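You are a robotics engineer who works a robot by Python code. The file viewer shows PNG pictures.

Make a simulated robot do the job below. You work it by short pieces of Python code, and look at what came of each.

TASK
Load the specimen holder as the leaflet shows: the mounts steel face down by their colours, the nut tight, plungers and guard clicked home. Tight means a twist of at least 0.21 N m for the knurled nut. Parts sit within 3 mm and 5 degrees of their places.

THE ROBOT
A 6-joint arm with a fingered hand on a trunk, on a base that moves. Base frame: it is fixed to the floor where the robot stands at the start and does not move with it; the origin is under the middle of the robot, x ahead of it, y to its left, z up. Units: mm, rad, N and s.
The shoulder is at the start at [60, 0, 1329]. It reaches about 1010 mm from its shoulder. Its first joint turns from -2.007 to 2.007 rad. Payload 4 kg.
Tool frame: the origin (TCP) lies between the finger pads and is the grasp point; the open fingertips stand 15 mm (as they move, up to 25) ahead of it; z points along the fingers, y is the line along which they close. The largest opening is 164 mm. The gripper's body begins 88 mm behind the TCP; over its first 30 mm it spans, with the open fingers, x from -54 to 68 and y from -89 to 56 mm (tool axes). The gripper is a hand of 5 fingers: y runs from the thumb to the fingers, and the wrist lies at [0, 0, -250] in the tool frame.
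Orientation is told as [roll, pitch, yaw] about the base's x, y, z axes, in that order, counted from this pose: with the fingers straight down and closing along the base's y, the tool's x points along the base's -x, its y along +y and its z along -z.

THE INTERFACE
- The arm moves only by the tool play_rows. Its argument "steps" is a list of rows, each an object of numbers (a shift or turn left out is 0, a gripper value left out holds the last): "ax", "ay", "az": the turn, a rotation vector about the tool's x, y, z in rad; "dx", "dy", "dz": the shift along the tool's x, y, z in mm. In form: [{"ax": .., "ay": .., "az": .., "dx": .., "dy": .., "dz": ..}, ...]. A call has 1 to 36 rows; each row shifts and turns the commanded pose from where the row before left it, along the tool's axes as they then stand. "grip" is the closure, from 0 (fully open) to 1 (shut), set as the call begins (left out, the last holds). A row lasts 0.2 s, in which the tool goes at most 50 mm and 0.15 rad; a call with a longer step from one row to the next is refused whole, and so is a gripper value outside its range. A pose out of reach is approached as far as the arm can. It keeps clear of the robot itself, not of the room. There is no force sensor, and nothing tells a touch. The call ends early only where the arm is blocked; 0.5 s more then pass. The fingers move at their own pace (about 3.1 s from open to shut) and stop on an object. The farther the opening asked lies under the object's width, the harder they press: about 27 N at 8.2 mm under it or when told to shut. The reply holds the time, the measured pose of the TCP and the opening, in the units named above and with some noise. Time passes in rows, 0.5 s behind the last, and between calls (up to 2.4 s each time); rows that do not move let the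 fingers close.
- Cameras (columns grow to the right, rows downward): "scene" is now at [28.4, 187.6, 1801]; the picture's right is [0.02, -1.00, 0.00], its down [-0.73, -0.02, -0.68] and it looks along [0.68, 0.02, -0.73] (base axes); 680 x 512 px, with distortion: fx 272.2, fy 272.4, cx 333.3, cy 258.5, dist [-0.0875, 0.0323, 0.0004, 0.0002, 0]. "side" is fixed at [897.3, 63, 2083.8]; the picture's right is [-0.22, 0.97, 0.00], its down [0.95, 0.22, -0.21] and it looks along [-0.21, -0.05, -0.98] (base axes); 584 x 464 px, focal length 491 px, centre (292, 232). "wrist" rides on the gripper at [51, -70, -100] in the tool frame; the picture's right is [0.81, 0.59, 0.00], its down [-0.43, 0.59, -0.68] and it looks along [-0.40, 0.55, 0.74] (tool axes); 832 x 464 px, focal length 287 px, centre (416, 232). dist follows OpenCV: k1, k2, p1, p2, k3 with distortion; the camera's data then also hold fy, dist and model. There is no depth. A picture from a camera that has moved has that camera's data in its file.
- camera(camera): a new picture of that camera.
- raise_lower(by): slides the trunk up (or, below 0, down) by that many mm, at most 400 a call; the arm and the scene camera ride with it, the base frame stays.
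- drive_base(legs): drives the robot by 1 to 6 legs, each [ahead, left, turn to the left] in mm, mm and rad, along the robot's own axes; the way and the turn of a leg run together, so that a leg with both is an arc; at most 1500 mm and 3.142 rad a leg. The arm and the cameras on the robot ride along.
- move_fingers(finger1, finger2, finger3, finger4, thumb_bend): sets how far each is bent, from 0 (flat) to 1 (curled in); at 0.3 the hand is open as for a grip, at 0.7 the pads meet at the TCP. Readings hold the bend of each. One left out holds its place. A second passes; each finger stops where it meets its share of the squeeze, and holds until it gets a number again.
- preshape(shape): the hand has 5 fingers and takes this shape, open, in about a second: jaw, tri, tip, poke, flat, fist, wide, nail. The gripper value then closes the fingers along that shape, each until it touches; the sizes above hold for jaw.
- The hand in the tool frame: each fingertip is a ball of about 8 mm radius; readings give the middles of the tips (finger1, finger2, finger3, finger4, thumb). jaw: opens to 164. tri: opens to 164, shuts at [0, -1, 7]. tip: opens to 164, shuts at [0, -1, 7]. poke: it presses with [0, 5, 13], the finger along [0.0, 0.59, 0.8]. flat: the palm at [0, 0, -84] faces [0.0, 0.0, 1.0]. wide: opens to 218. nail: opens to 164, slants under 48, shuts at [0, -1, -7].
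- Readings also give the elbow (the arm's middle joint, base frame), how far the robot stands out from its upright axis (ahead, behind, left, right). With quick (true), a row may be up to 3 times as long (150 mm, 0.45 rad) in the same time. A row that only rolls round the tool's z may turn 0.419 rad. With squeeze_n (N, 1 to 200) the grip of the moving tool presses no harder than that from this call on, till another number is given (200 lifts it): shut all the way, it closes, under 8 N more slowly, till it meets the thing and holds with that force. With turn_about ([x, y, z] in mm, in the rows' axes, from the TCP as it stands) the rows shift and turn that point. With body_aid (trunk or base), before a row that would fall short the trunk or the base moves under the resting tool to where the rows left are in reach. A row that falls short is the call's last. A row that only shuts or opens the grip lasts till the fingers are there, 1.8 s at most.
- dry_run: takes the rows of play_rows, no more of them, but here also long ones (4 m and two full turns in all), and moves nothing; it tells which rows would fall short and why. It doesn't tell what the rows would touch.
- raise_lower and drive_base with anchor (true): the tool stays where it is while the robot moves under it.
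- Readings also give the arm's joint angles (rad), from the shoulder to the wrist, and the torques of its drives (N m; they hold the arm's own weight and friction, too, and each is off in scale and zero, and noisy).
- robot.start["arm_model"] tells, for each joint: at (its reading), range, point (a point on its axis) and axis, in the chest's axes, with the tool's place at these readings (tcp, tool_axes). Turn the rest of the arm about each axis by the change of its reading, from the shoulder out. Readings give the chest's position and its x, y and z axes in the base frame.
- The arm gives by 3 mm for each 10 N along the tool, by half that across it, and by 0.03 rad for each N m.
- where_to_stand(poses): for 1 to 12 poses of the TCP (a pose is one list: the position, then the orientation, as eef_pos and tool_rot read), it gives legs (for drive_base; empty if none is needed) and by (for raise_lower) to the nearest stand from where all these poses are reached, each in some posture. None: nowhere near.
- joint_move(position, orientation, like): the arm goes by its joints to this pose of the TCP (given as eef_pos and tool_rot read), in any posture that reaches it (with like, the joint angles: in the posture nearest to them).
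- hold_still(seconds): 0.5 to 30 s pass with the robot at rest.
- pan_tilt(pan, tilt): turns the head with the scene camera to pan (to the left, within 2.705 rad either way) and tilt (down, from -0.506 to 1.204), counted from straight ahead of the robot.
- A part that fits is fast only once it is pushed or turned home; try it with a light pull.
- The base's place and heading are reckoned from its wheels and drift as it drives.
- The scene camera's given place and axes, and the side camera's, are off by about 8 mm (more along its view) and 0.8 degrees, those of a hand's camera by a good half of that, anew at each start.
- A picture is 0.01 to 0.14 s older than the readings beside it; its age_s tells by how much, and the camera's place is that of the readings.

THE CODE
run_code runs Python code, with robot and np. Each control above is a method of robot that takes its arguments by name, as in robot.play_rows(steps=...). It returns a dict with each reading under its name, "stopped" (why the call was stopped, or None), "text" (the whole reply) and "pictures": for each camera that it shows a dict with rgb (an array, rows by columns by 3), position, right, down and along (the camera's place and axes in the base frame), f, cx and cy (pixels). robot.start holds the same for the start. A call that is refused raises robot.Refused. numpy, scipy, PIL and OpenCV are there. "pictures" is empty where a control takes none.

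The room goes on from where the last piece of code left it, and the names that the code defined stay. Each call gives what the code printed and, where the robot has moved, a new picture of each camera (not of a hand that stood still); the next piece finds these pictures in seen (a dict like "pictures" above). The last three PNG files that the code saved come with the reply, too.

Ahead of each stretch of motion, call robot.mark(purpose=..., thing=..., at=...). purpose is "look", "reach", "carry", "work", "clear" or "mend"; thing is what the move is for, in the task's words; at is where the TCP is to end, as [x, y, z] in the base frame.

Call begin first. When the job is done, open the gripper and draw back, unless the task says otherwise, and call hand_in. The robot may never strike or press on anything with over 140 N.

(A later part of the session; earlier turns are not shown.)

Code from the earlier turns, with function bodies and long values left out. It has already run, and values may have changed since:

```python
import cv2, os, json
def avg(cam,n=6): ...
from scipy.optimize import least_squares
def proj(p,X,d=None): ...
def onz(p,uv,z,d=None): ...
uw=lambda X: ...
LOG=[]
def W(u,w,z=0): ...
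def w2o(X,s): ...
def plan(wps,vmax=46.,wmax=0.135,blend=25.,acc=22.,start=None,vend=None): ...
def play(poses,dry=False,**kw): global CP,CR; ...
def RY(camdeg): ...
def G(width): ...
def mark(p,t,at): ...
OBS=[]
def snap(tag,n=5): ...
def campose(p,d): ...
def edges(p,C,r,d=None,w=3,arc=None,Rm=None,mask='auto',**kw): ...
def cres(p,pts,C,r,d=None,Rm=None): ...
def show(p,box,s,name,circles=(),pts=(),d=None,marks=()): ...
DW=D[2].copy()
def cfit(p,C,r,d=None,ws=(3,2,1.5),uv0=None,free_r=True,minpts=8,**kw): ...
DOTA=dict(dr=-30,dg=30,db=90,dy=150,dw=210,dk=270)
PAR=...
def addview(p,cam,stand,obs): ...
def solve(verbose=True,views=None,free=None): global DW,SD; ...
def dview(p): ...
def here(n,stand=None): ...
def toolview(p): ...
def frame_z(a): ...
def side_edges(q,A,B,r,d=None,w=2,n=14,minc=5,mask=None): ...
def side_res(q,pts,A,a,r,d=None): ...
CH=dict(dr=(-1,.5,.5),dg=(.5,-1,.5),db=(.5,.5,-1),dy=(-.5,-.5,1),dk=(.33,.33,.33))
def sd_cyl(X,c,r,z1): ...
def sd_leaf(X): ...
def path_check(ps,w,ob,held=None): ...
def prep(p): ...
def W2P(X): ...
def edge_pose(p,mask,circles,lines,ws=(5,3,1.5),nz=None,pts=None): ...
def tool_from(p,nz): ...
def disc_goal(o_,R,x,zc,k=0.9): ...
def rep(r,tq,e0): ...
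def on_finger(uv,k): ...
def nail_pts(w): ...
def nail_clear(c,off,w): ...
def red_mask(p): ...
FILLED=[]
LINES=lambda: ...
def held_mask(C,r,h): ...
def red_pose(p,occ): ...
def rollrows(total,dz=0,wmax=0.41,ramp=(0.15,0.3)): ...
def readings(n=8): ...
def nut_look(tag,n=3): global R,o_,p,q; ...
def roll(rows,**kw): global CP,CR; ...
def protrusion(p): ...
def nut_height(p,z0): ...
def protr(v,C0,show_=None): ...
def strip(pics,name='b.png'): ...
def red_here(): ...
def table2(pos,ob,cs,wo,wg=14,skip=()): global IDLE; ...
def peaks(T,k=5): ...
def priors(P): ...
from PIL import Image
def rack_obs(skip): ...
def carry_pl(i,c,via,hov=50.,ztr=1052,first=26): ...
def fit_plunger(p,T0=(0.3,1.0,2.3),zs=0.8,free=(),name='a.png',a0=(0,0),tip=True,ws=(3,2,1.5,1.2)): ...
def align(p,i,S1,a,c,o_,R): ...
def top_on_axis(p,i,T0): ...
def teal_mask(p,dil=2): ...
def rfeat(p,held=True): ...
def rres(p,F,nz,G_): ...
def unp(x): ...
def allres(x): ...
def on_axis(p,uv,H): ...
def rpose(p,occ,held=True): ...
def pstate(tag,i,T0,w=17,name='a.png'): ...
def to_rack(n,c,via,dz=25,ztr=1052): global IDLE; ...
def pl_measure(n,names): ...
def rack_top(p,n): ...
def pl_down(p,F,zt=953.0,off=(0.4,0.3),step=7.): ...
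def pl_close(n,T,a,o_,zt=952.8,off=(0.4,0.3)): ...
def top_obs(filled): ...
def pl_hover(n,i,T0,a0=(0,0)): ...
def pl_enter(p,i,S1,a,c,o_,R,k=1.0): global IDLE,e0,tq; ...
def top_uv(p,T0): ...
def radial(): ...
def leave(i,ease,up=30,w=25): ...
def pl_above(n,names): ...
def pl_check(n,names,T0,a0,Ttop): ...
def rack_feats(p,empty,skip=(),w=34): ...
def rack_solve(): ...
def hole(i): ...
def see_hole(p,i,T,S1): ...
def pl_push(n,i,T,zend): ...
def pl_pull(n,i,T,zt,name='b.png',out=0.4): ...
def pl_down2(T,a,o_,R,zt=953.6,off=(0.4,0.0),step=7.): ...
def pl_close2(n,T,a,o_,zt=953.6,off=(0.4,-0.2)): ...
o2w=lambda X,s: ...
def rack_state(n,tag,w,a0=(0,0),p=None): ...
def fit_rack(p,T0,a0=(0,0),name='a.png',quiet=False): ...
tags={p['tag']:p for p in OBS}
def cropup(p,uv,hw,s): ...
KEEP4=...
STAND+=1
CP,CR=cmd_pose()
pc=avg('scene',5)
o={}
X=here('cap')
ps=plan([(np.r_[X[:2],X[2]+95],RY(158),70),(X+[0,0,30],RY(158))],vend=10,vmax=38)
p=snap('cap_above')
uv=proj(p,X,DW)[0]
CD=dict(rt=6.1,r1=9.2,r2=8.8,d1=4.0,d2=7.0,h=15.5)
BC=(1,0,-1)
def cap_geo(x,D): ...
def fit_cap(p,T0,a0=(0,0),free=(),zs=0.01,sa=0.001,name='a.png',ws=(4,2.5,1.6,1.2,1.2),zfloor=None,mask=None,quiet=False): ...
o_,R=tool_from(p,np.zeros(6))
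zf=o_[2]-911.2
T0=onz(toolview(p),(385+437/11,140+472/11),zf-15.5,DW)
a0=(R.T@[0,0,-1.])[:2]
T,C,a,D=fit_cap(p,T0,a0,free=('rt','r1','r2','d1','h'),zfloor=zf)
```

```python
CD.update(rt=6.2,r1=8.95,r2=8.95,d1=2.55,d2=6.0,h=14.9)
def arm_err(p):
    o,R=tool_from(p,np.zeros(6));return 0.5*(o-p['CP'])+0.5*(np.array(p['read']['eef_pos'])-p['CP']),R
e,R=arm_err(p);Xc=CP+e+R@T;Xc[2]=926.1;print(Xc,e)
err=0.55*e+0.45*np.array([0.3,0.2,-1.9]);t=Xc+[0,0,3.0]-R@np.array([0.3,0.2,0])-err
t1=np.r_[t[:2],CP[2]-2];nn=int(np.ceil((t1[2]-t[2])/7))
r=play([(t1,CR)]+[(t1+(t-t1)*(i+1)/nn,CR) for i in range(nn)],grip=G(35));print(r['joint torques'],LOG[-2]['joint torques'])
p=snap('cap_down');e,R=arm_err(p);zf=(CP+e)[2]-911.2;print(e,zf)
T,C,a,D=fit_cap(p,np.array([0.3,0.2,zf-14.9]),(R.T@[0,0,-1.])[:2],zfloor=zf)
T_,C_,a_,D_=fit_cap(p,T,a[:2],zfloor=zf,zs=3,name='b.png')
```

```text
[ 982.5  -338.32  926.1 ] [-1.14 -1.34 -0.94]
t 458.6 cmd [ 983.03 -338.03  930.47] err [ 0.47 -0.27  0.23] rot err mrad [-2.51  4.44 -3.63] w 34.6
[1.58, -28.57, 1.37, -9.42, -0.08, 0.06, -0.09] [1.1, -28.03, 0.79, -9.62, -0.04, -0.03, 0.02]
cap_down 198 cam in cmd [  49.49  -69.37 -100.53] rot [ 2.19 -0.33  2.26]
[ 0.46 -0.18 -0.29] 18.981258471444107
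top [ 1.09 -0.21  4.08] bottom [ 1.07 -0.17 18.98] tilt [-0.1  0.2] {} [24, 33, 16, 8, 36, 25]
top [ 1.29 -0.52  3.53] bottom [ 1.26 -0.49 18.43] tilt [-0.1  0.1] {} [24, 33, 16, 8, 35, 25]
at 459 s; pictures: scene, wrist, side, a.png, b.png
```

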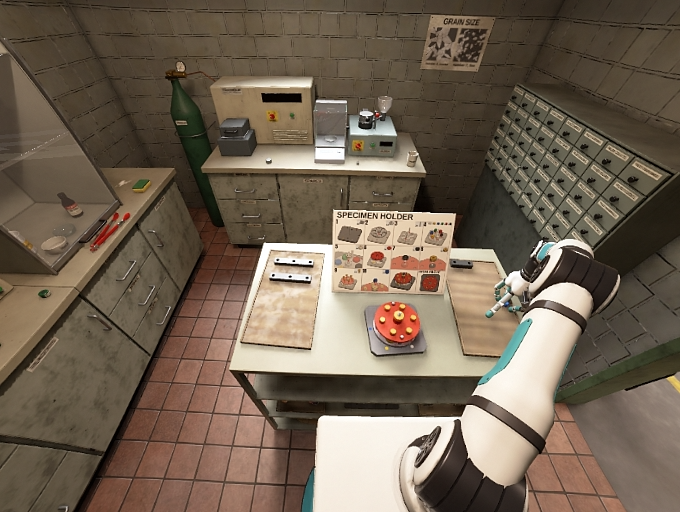

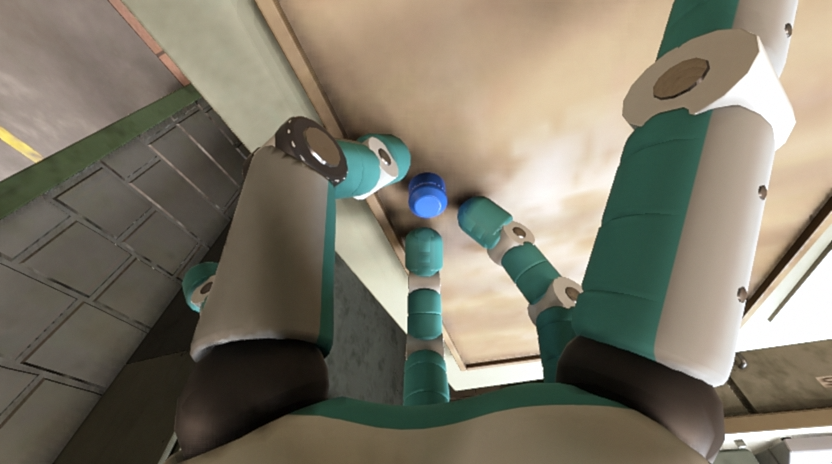

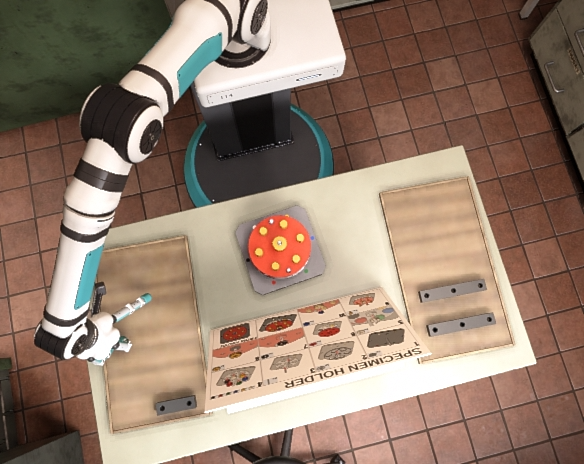

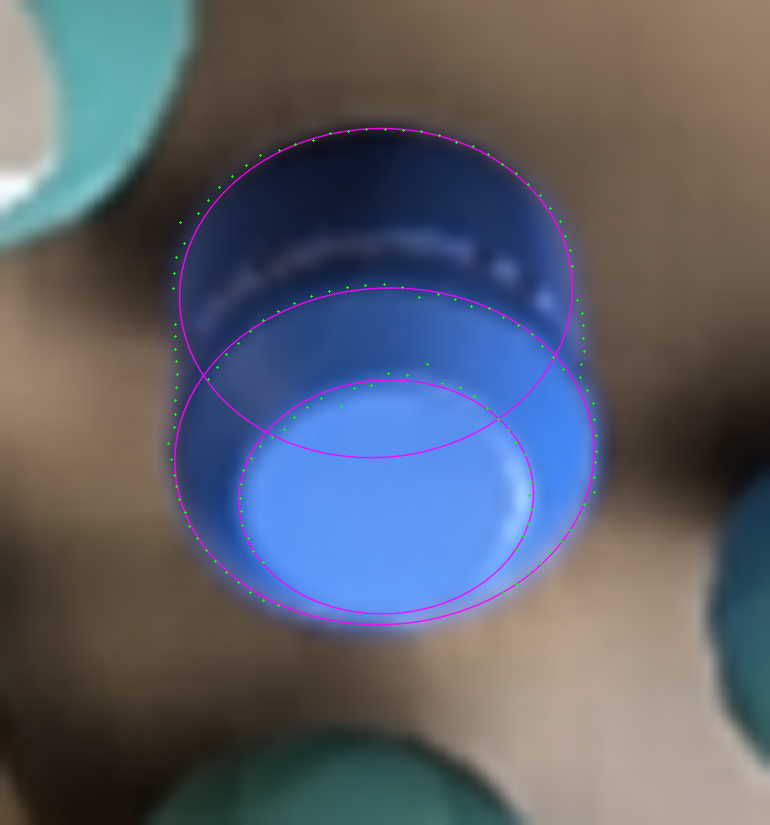

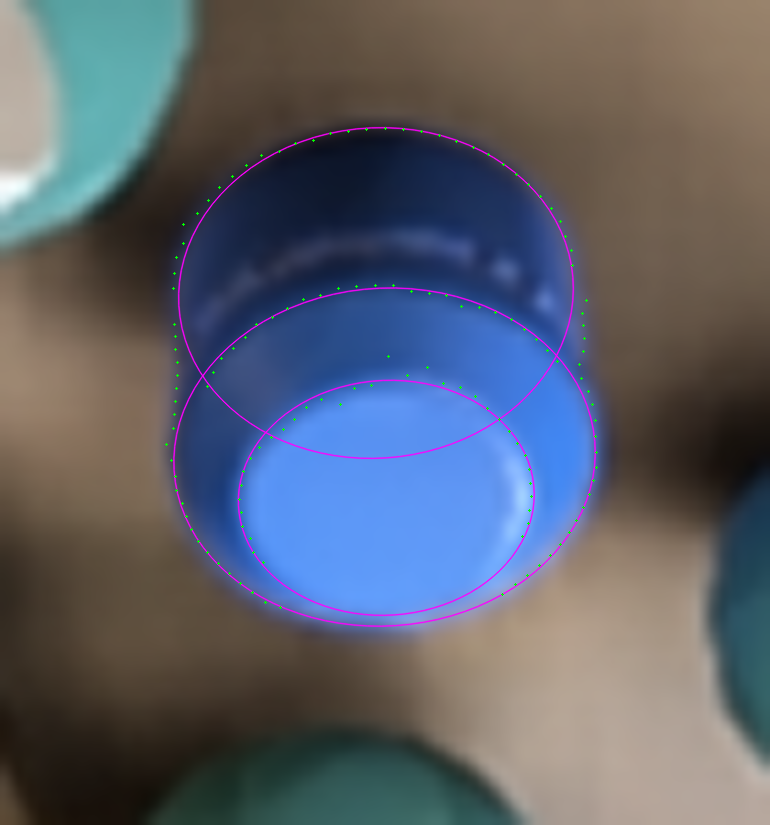

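```python
t=CP+CR@np.array([0.7,-0.6,0]);t[2]=CP[2]-1.0
r=play([(t,CR)]*4,grip=1.0,squeeze_n=27);print(r['fingertips'],r['joint torques'])
p=snap('cap_grip');e,R=arm_err(p);zf=(CP+e)[2]-911.2;print(e,zf)
T,C,a,D=fit_cap(p,np.array([0.3,0.6,zf-14.9]),(0,0),zfloor=zf,zs=0.7,sa=0.06)
```

```text
t 459.8 cmd [ 982.12 -337.9   929.47] err [ 0.38 -1.3   0.63] rot err mrad [-1.2   2.92 -3.63] w 10.7
[[109.3, -36.3, -8.2], [9.4, 13.1, 7.4], [-8.6, 11.2, 6.8], [-112.5, -36.6, -9.4], [0.7, -14.2, 7.3]] [1.14, -27.13, 0.6, -8.98, 0.0, 0.05, 0.03]
cap_grip 199 cam in cmd [  48.51  -70.74 -101.43] rot [ 0.77 -2.37  3.42]
[ 0.35 -1.6   0.46] 18.731352500668663
top [0.96 1.52 3.06] bottom [ 1.79  1.38 17.94] tilt [ 3.2 -0.5] {} [20, 17, 11, 8, 36, 17]
at 460 s; pictures: scene, wrist, side, a.png
```

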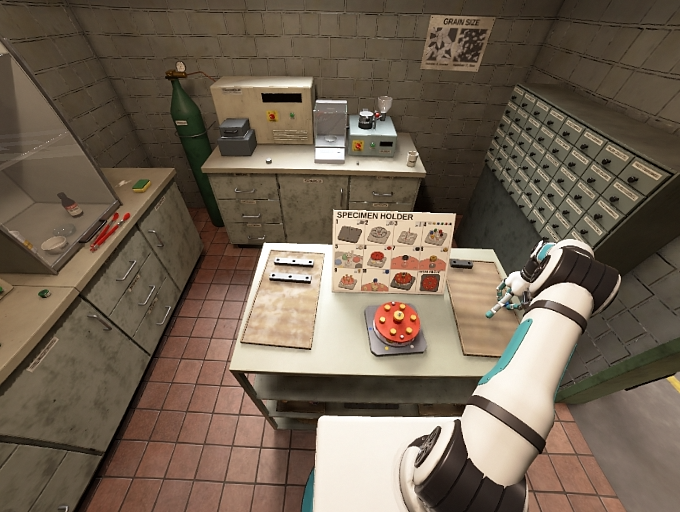

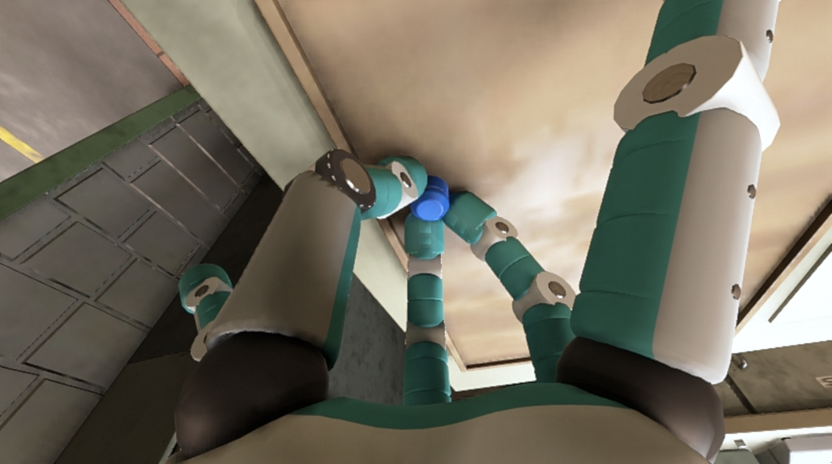

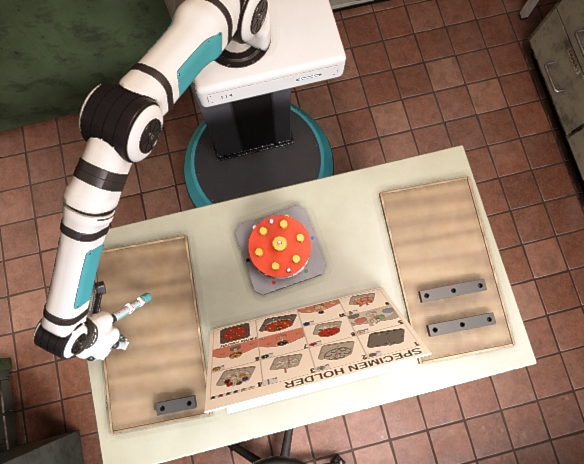

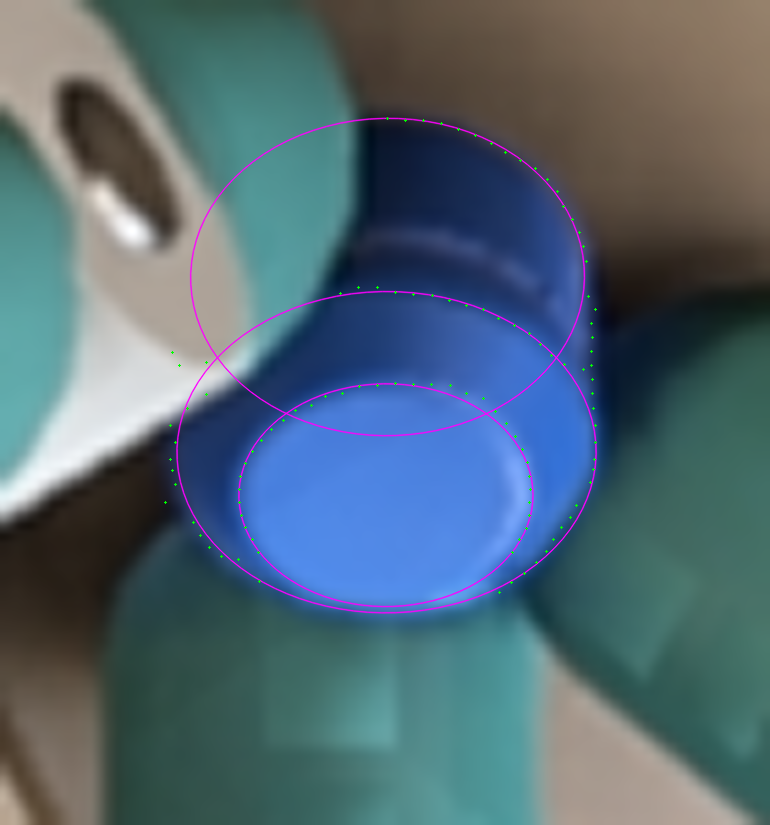

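```python
def to5(X): return w2o(o2w(X,KEEP4['S4']),PAR['s5'])[0]
RED=np.r_[to5(KEEP4['RED'][:3]),KEEP4['RED'][3]+KEEP4['S4'][2]-PAR['s5'][2]]
RG={'rim':np.r_[to5(KEEP4['RG']['rim'][:3]),KEEP4['RG']['rim'][3]],'hA':to5(KEEP4['RG']['hA']),'hB':to5(KEEP4['RG']['hB'])}
print(RED,red_here(),here('stud'))
ST=here('stud');tgt=np.r_[ST[:2],ST[2]+18+7+1.5]
up=plan([(CP+[0,0,18],CR)],vmax=12,acc=7,vend=40)
ps=up+plan([(np.r_[CP[:2],1000],CR,40),(W(665,-500,1066),RY(158),80),(np.r_[tgt[:2],1068],RY(158),22),(tgt,RY(158))],start=up[-1],acc=22,vend=10)
for IDLE in (0,0.28): path_check(ps,14,top_obs(FILLED),held=(9,18.5))
IDLE=0;play(ps,dry=True);print(np.array([uw(p_[0]) for p_ in ps]).round(0).tolist())
```

```text
[700.88  -3.44 963.87   0.55] [701.11  -3.12 963.81   0.55] [ 701.11   -3.12 1010.99]
18 rows; least clearances [('stud', (9.1, 18)), ('nut', (22.8, 18)), ('q5', (49.1, 18)), ('q0', (49.3, 18)), ('q3', (49.9, 18)), ('q2', (51.4, 18))]
18 rows; least clearances [('stud', (9.1, 18)), ('nut', (22.8, 18)), ('q5', (49.1, 18)), ('q0', (49.3, 18)), ('q3', (49.9, 18)), ('q2', (51.4, 18))]
18 every row is in reach

[[723.0, -745.0, 933.0], [723.0, -745.0, 940.0], [723.0, -745.0, 947.0], [723.0, -745.0, 962.0], [721.0, -737.0, 995.0], [712.0, -699.0, 1012.0], [703.0, -659.0, 1023.0], [693.0, -618.0, 1034.0], [683.0, -577.0, 1045.0], [674.0, -536.0, 1055.0], [664.0, -495.0, 1062.0], [654.0, -453.0, 1066.0], [645.0, -411.0, 1067.0], [635.0, -370.0, 1067.0], [628.0, -338.0, 1068.0], [624.0, -320.0, 1056.0], [624.0, -320.0, 1042.0], [624.0, -320.0, 1037.0]]
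at 460 s; pictures: scene, wrist, side
```

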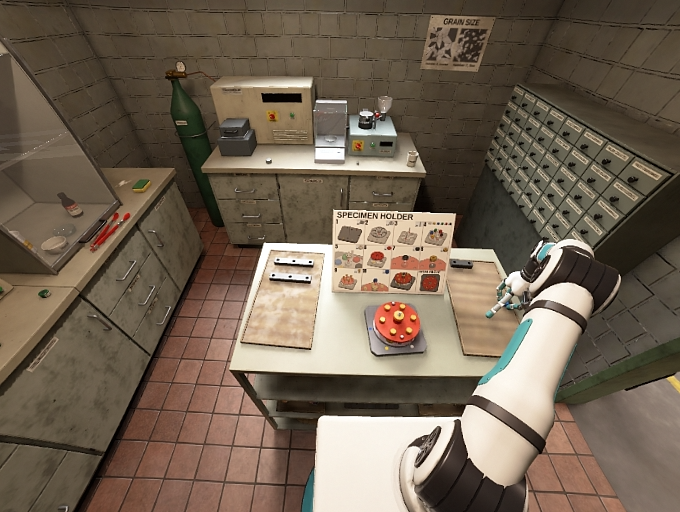

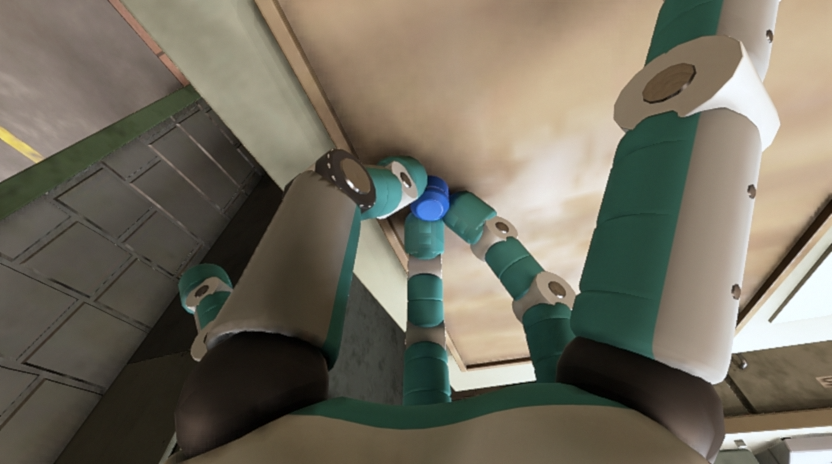

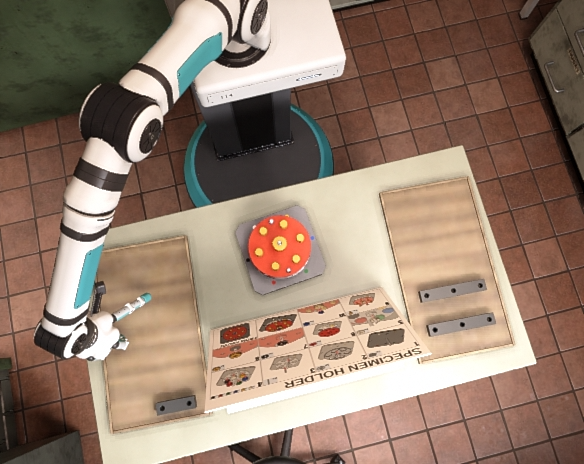

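```python
import inspect
print([ (k,v) for k,v in LOG[-1].items() if 'chest' in k or 'base' in k])
mark('carry','guard',ST+[0,0,7])
r=play(ps)
print(r['grip_width'], r['joint torques'])
p=snap('cap hover')
Image.fromarray(p['rgb']).save('w.png')
```

```text
[('chest position', [261.8, -207.1, 1259.0]), ('chest axes', [[0.8927, 0.4506, -0.0017], [-0.4506, 0.8927, 0.0009], [0.0019, 0.0, 1.0]])]
t 464.4 cmd [ 701.11   -3.12 1037.49] err [-0.01 -0.08  0.61] rot err mrad [-4.03  3.13 -3.64] w 0.0
0.0 [1.47, -15.45, 0.9, -7.61, 0.15, 0.15, 0.02]
cap hover 200 cam in cmd [ 48.98 -70.19 -99.49] rot [ 3.54 -2.71  2.4 ]
at 467 s; pictures: scene, wrist, side, w.png
```

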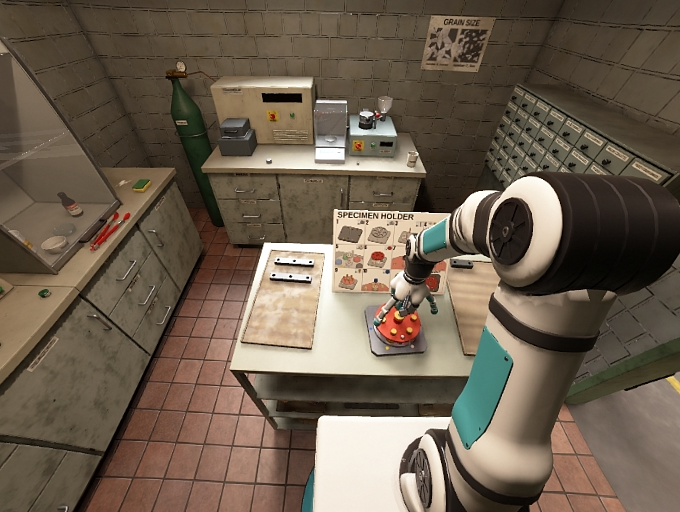

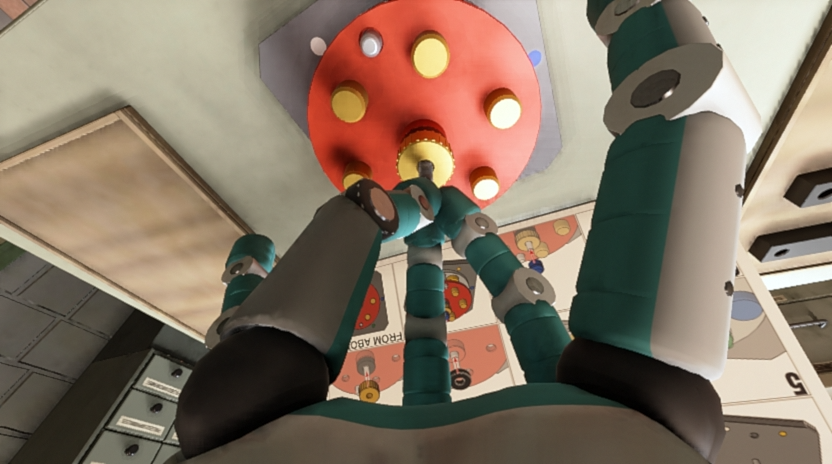

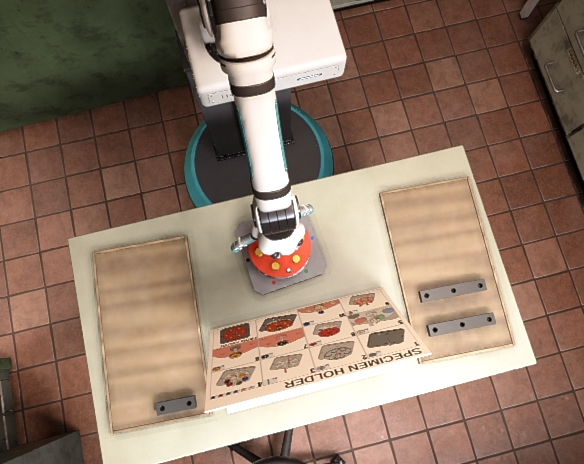

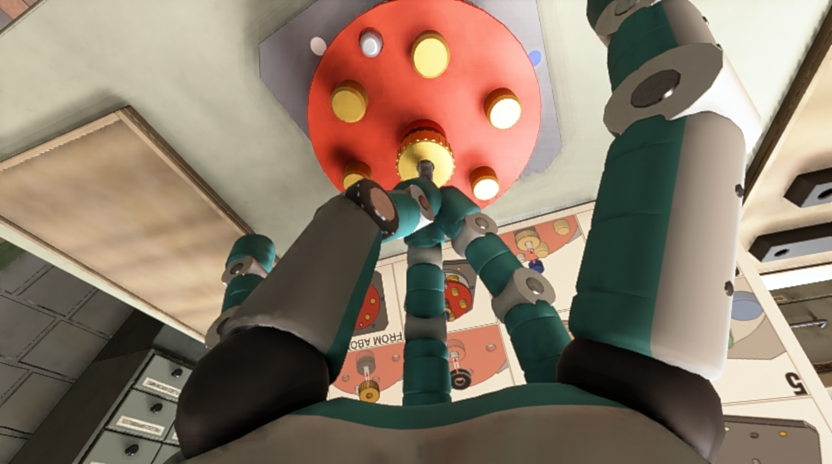

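```python
print(LOG[-1]['text'] if 'text' in LOG[-1] else LOG[-1])
print(LOG[-2]['grip_width'],LOG[-3]['grip_width'])
sd=avg('side',8);sc=avg('scene',8)
Image.fromarray(cv2.resize(sd['rgb'][130:450,50:370],None,fx=4,fy=4,interpolation=cv2.INTER_CUBIC)).save('a.png')
Image.fromarray(cv2.resize(sc['rgb'][190:450,220:520],None,fx=4,fy=4,interpolation=cv2.INTER_CUBIC)).save('b.png')
Image.fromarray(cv2.resize(p['rgb'][100:300,320:540],None,fx=5,fy=5,interpolation=cv2.INTER_CUBIC)).save('c.png')
```

```text
{'stopped': None, 'time_s': 464.4, 'eef_pos': [701.1, -3.2, 1038.1], 'tool_rot': [-0.005, -0.001, -0.86], 'grip_width': 0.0, 'shape': 'tri', 'bend': [0.27, 0.69, 0.68, 0.26, 0.7], 'fingertips': [[88.9, -28.8, 4.2], [5.0, 6.1, 7.9], [-5.5, 6.0, 9.3], [-90.0, -28.5, 5.4], [0.4, -1.8, 5.5]], 'joint angles': [0.042, 0.314, 0.0, 2.162, 0.0, 0.667, -0.288], 'joint torques': [1.47, -15.45, 0.9, -7.61, 0.15, 0.15, 0.02], 'elbow': [447.6, -121.2, 1579.6], "joints allow a turn about the tool's z of": [3.316, -2.618], 'trunk travel left (down, up)': [-787.0, 203.0], 'robot x, y, heading': [258.6, -210.7, 0.469], 'stands out': [544.0, 348.0, 308.0, 308.0], 'chest position': [260.0, -206.1, 1259.6], 'chest axes': [[0.8927, 0.4506, -0.0012], [-0.4506, 0.8927, -0.0008], [0.0007, 0.0012, 1.0]], 'head pan, tilt': [0.023, 0.817]}
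10.7 34.6
at 472 s; pictures: a.png, b.png, c.png
```

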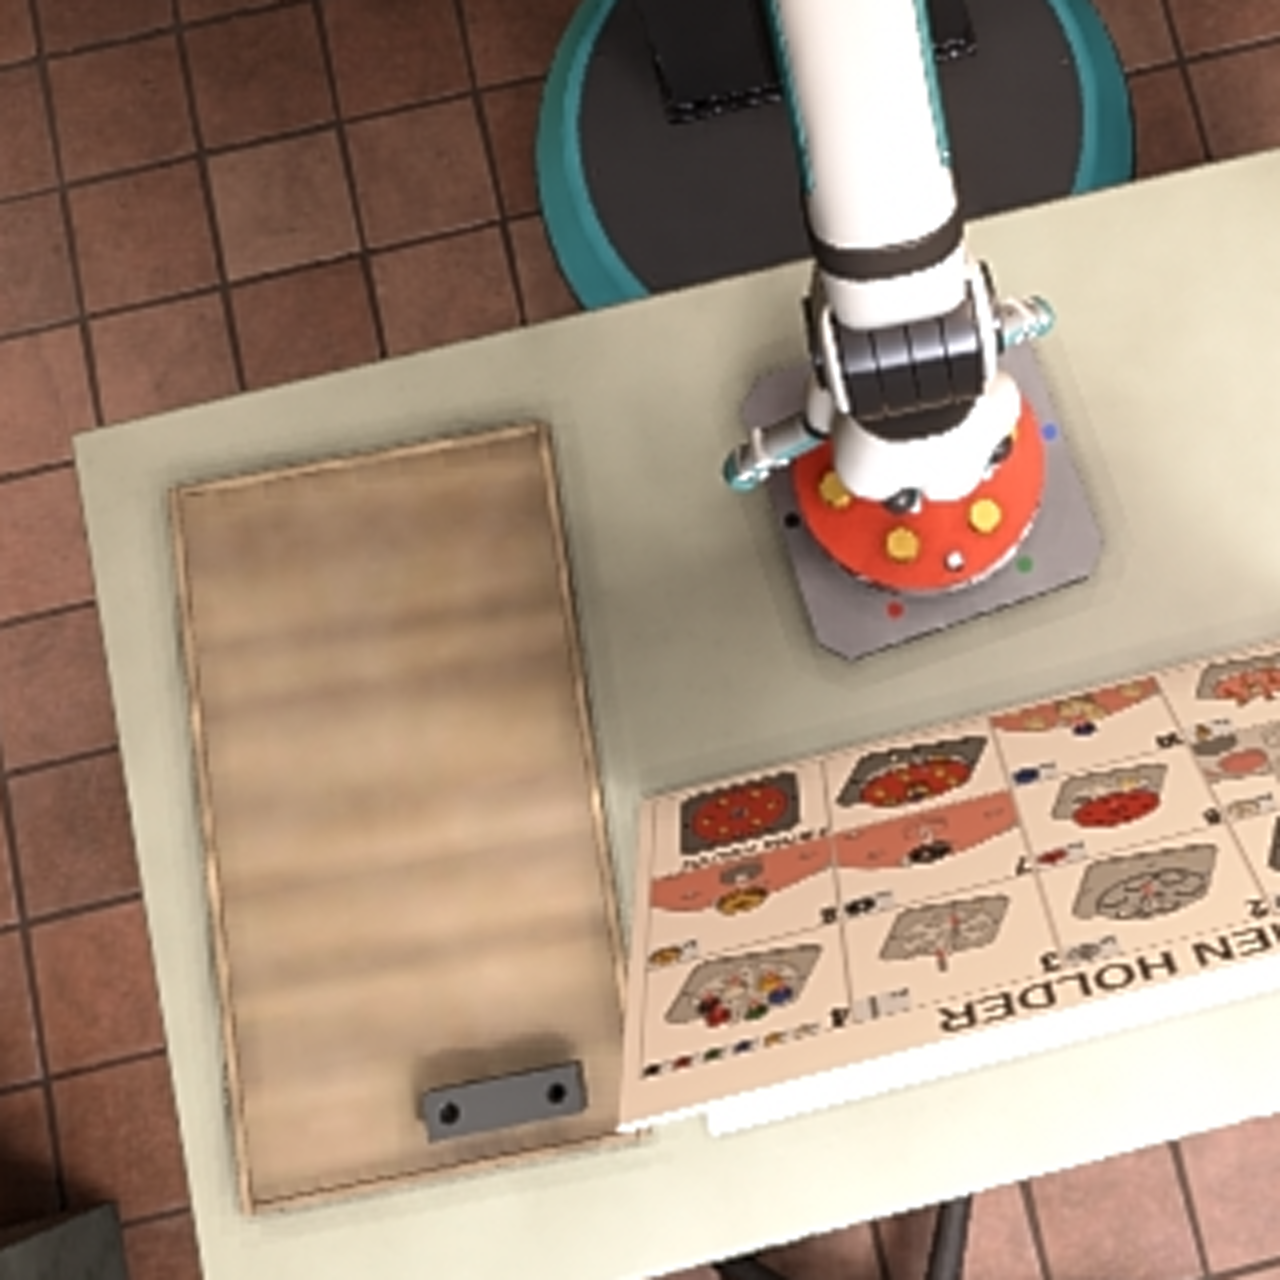

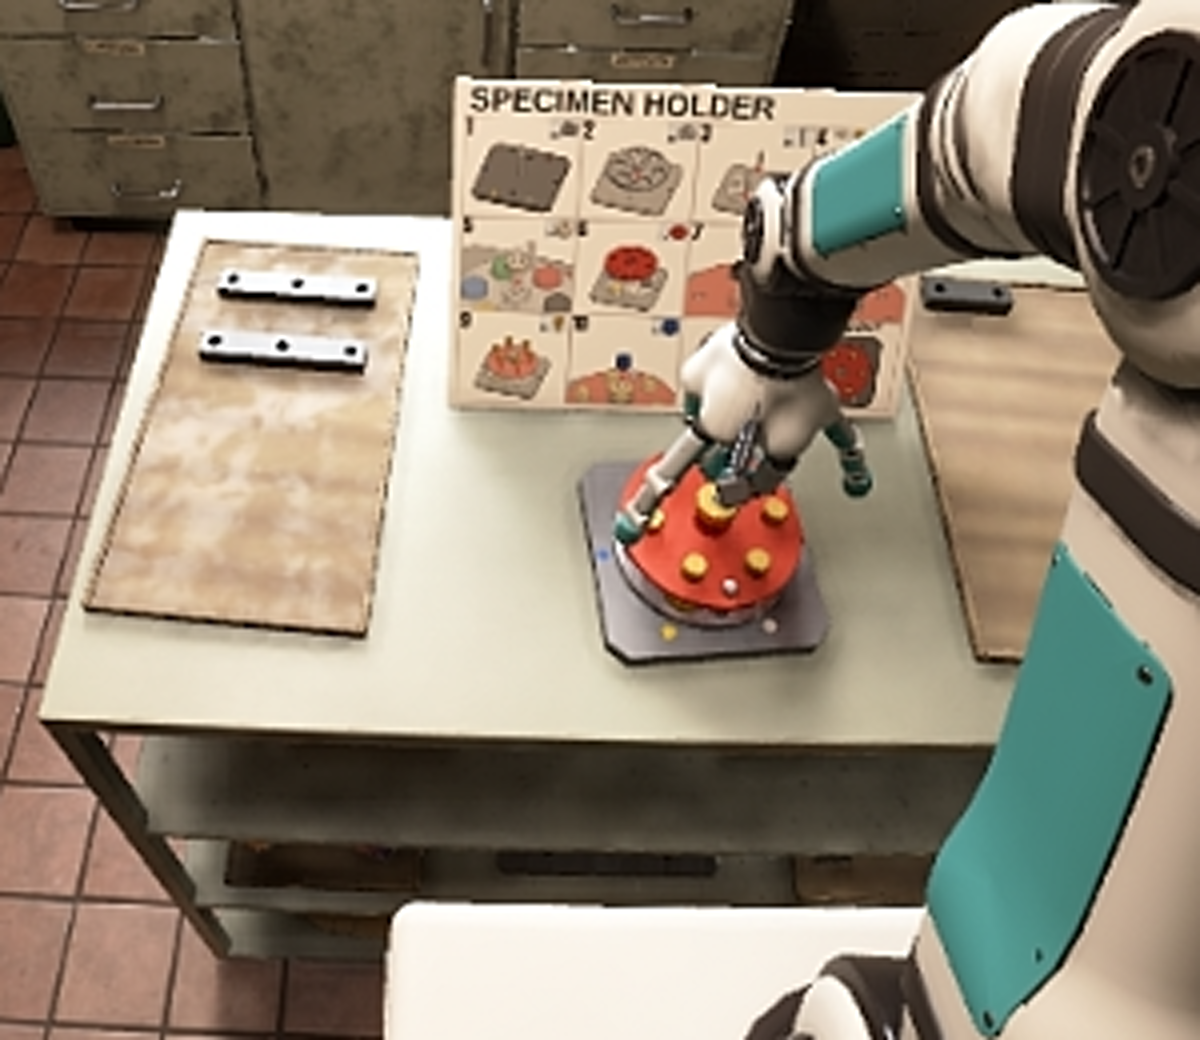

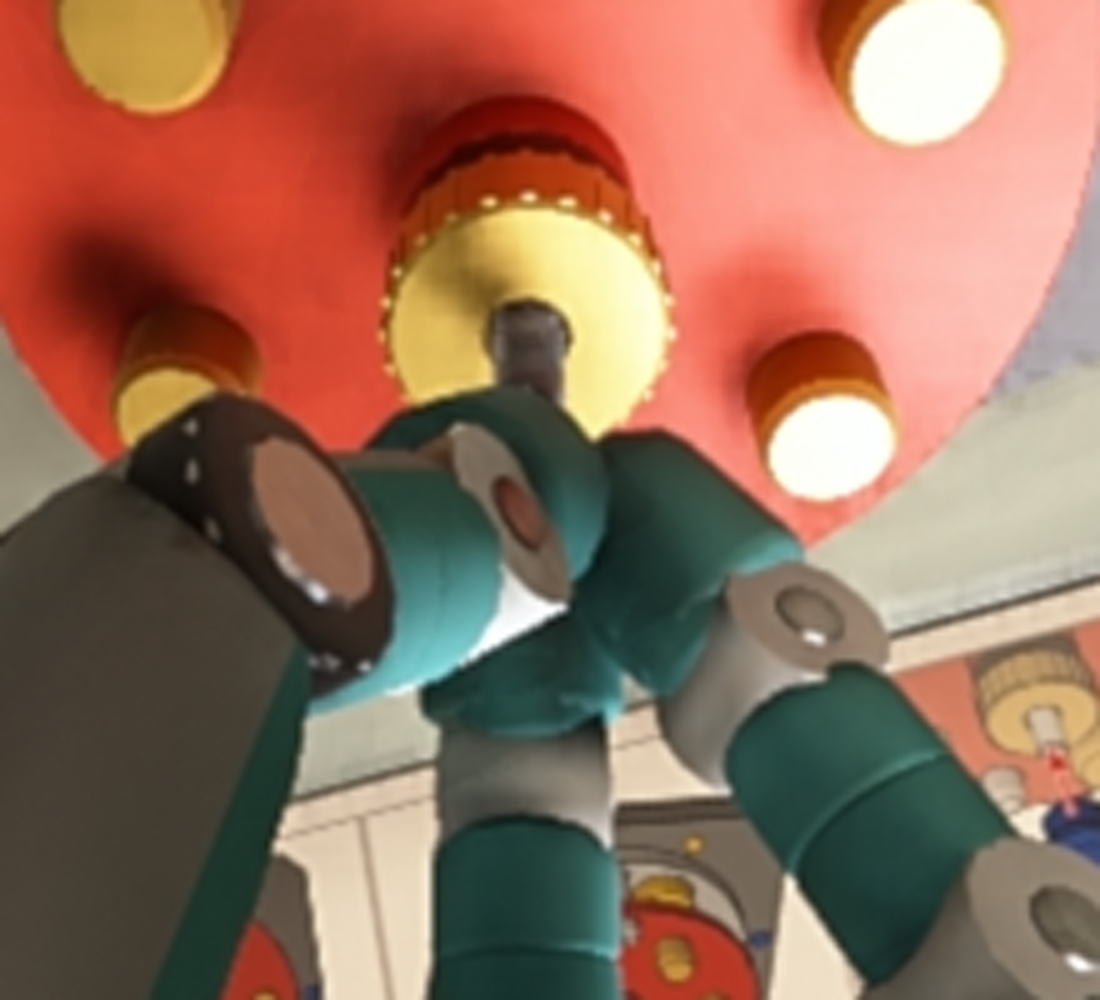

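```python
print([(i,o.get('tag')) for i,o in enumerate(OBS)][-8:])
q=OBS[-2]
Image.fromarray(cv2.resize(q['rgb'][100:300,320:540],None,fx=5,fy=5,interpolation=cv2.INTER_CUBIC)).save('c.png')
def blue(p,th=12):
    im=p['rgb'].astype(float);b=im[...,2]-np.maximum(im[...,0],im[...,1])
    n,l,st,ce=cv2.connectedComponentsWithStats((b>th).astype(np.uint8))
    return [(ce[i].round(1).tolist(),int(st[i,4]),im[l==i].mean(0).round().tolist()) for i in range(1,n) if st[i,4]>=2]
for nm,pp in (('side',sd),('scene',sc),('wrist',p)):
    print(nm)
    for b in blue(pp): print('  ',b)
Image.fromarray(cv2.resize(sd['rgb'],None,fx=2.6,fy=2.6,interpolation=cv2.INTER_CUBIC)).save('a.png')
Image.fromarray(cv2.resize(sc['rgb'],None,fx=2.3,fy=2.3,interpolation=cv2.INTER_CUBIC)).save('b.png')
print(LOG[-2])
```

```text
[(193, 'p1_home'), (194, 'p1_pull'), (195, 'q3_left'), (196, 'cap_arrive'), (197, 'cap_above'), (198, 'cap_down'), (199, 'cap_grip'), (200, 'cap hover')]
side
   ([312.3, 237.5], 14, [140.0, 139.0, 186.0])
   ([305.7, 323.7], 3, [47.0, 44.0, 63.0])
   ([244.5, 379.0], 2, [60.0, 56.0, 78.0])
scene
   ([387.3, 271.3], 3, [47.0, 48.0, 65.0])
   ([370.4, 328.4], 13, [152.0, 157.0, 181.0])
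wrist
   ([535.4, 56.6], 181, [177.0, 187.0, 241.0])
   ([536.4, 266.6], 94, [60.0, 65.0, 95.0])
   ([471.5, 287.5], 4, [70.0, 70.0, 89.0])
   ([745.0, 309.4], 413, [150.0, 155.0, 171.0])
   ([446.4, 316.2], 9, [66.0, 67.0, 90.0])
{'stopped': None, 'time_s': 459.8, 'eef_pos': [982.5, -339.2, 930.1], 'tool_rot': [-0.003, 0.001, -0.86], 'grip_width': 10.7, 'shape': 'tri', 'bend': [0.03, 0.66, 0.67, 0.0, 0.68], 'fingertips': [[109.3, -36.3, -8.2], [9.4, 13.1, 7.4], [-8.6, 11.2, 6.8], [-112.5, -36.6, -9.4], [0.7, -14.2, 7.3]], 'joint angles': [0.7, 1.108, 0.0, 1.073, 0.0, 0.96, -0.944], 'joint torques': [1.14, -27.13, 0.6, -8.98, 0.0, 0.05, 0.03], 'elbow': [637.7, -258.1, 1380.2], "joints allow a turn about the tool's z of": [3.84, -1.92], 'trunk travel left (down, up)': [-787.0, 203.0], 'robot x, y, heading': [258.6, -210.7, 0.469], 'stands out': [647.0, 348.0, 308.0, 572.0], 'chest position': [261.8, -207.1, 1259.0], 'chest axes': [[0.8927, 0.4506, -0.0017], [-0.4506, 0.8927, 0.0009], [0.0019, 0.0, 1.0]], 'head pan, tilt': [0.023, 0.817]}
at 472 s; pictures: c.png, a.png, b.png
```

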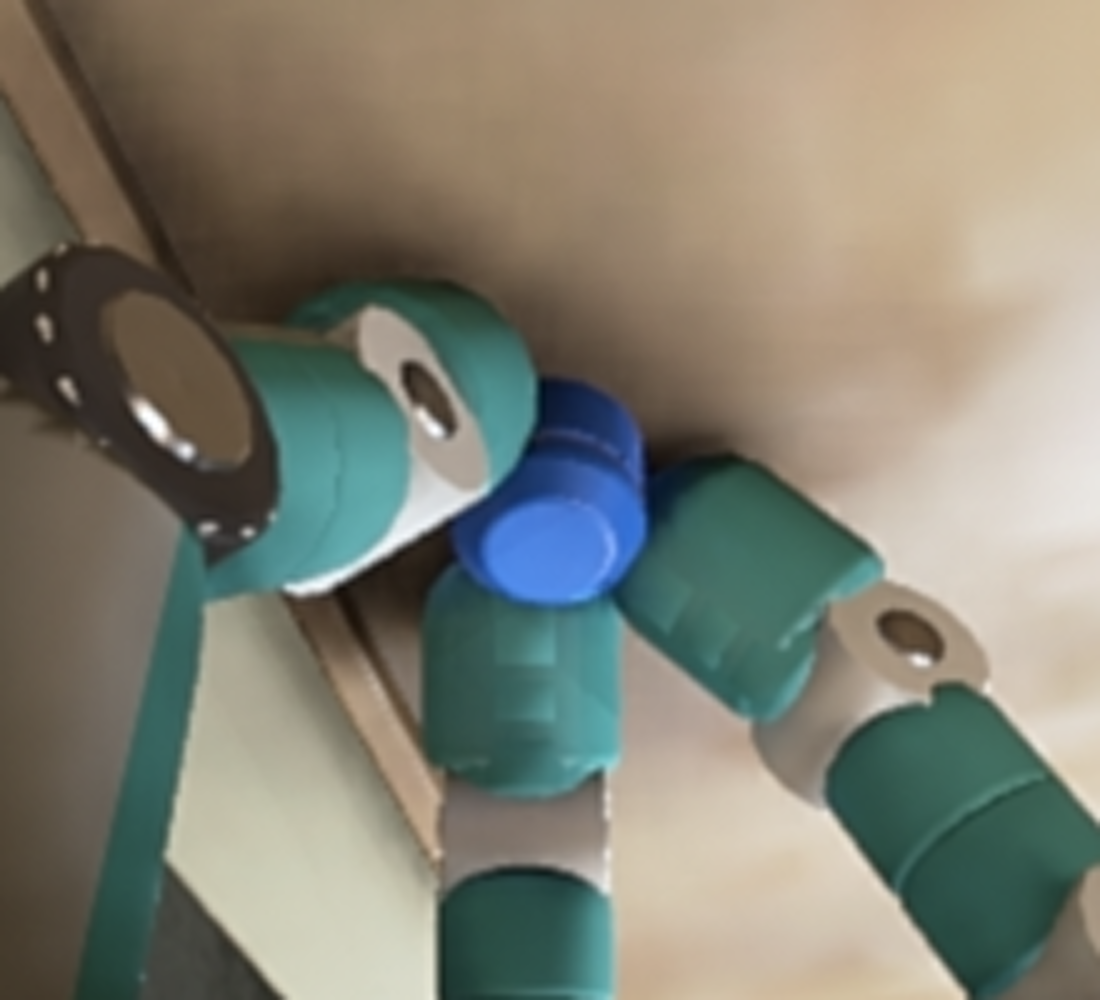

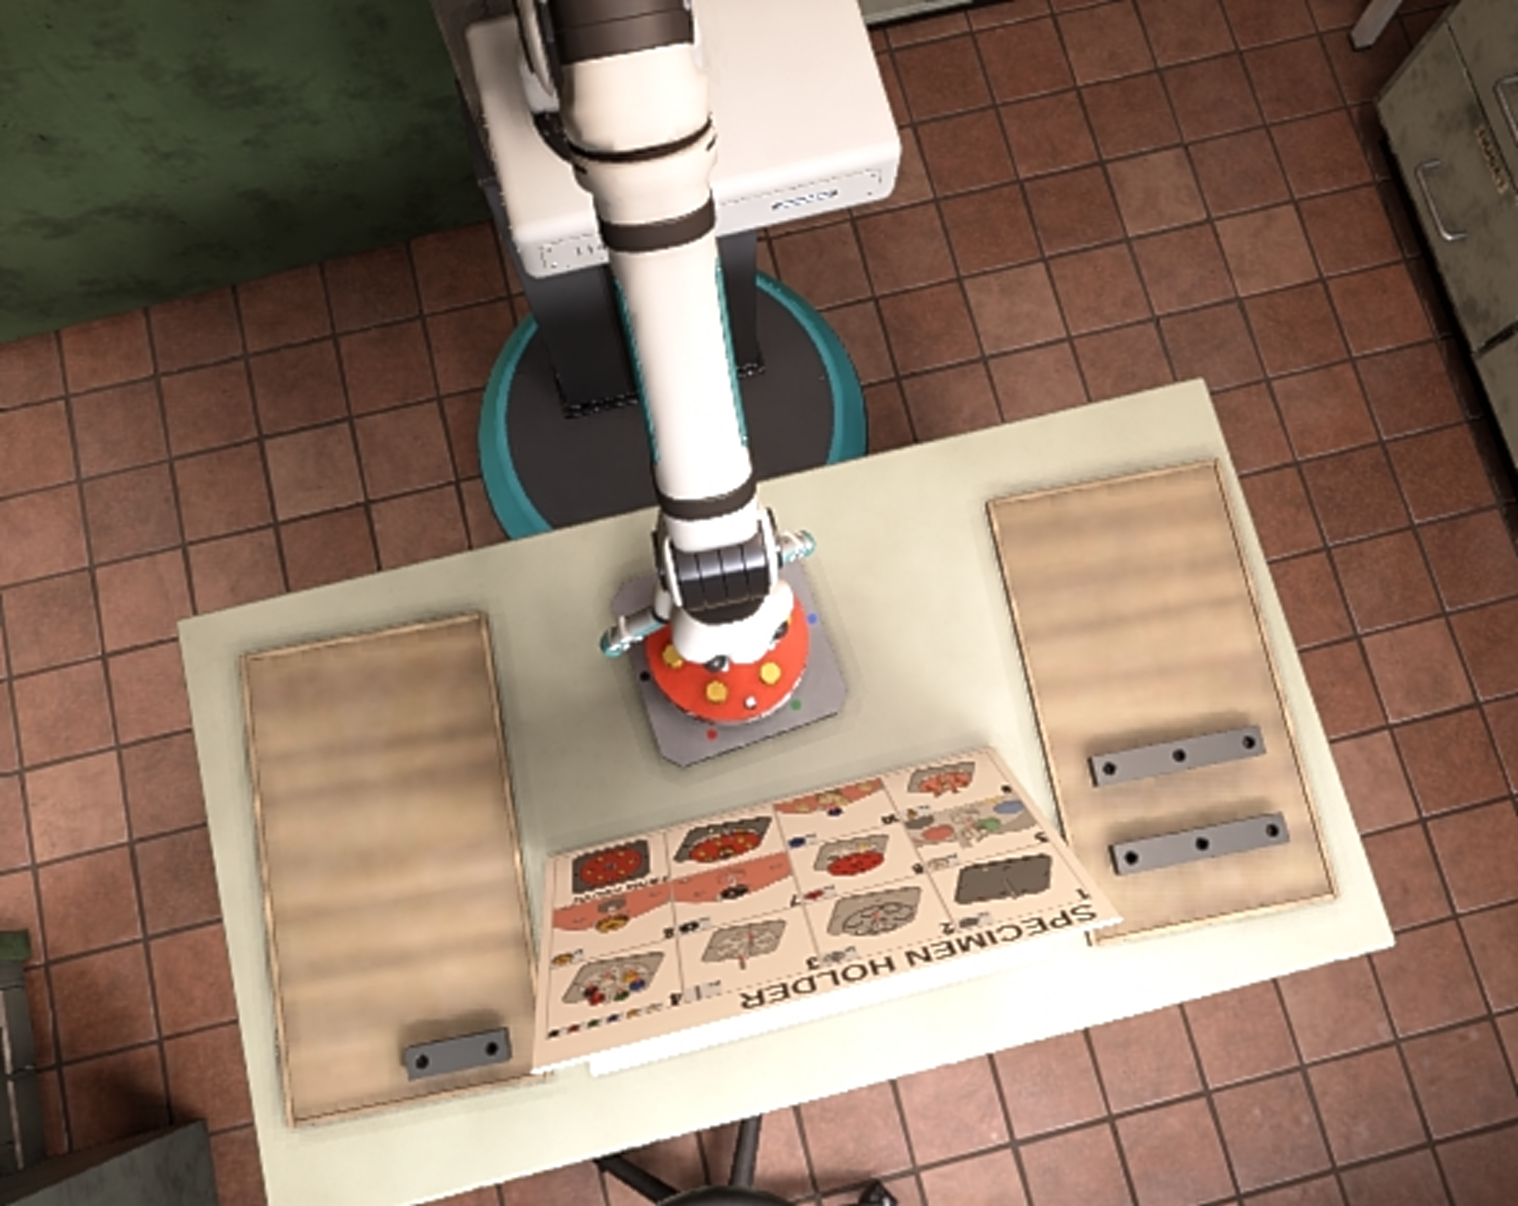

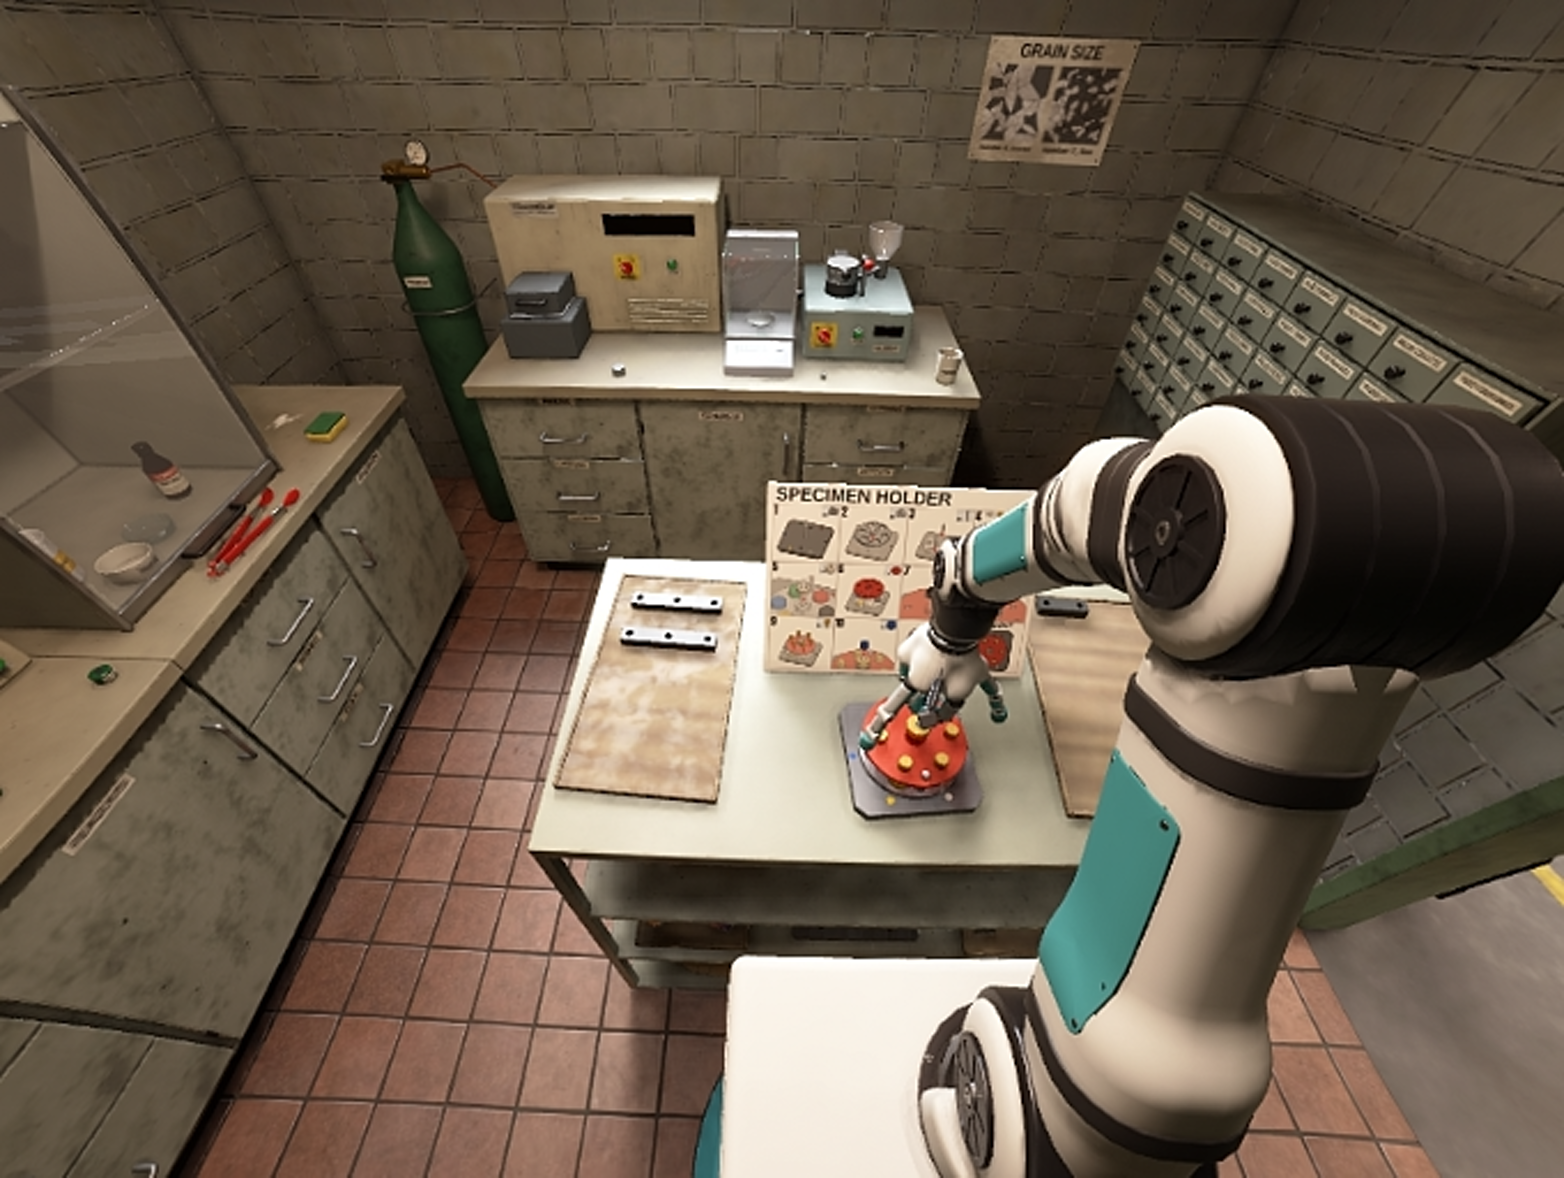

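```python
c_=[(k,v['rgb'].shape) for k,v in list(globals().items()) if isinstance(v,dict) and 'rgb' in v]
print([k for k,s in c_ if s[:2]==(464,584)]);print([k for k,s in c_ if s[:2]==(512,680)])
s0=robot.start['pictures']['side']['rgb'].astype(float)
s1=sd['rgb'].astype(float)
def bl(im): 
    im=cv2.GaussianBlur(im,(0,0),0.8);return (im[...,2]-im[...,0])/(im.sum(2)+40)
d=bl(s1)-bl(s0)
Image.fromarray(cv2.resize(np.clip(128+d*700,0,255).astype(np.uint8),None,fx=2.5,fy=2.5,interpolation=cv2.INTER_NEAREST)).save('a.png')
Image.fromarray(cv2.resize(s0.astype(np.uint8),None,fx=2.5,fy=2.5,interpolation=cv2.INTER_CUBIC)).save('b.png')
Image.fromarray(cv2.resize((255*(p['rgb']/255.)**0.6).astype(np.uint8),None,fx=2,fy=2,interpolation=cv2.INTER_CUBIC)).save('c.png')
```

```text
['S0', 's1', 'sd', 'ps_']
['C1', 'pc', 's_', 'sc']
at 472 s; pictures: a.png, b.png, c.png
```

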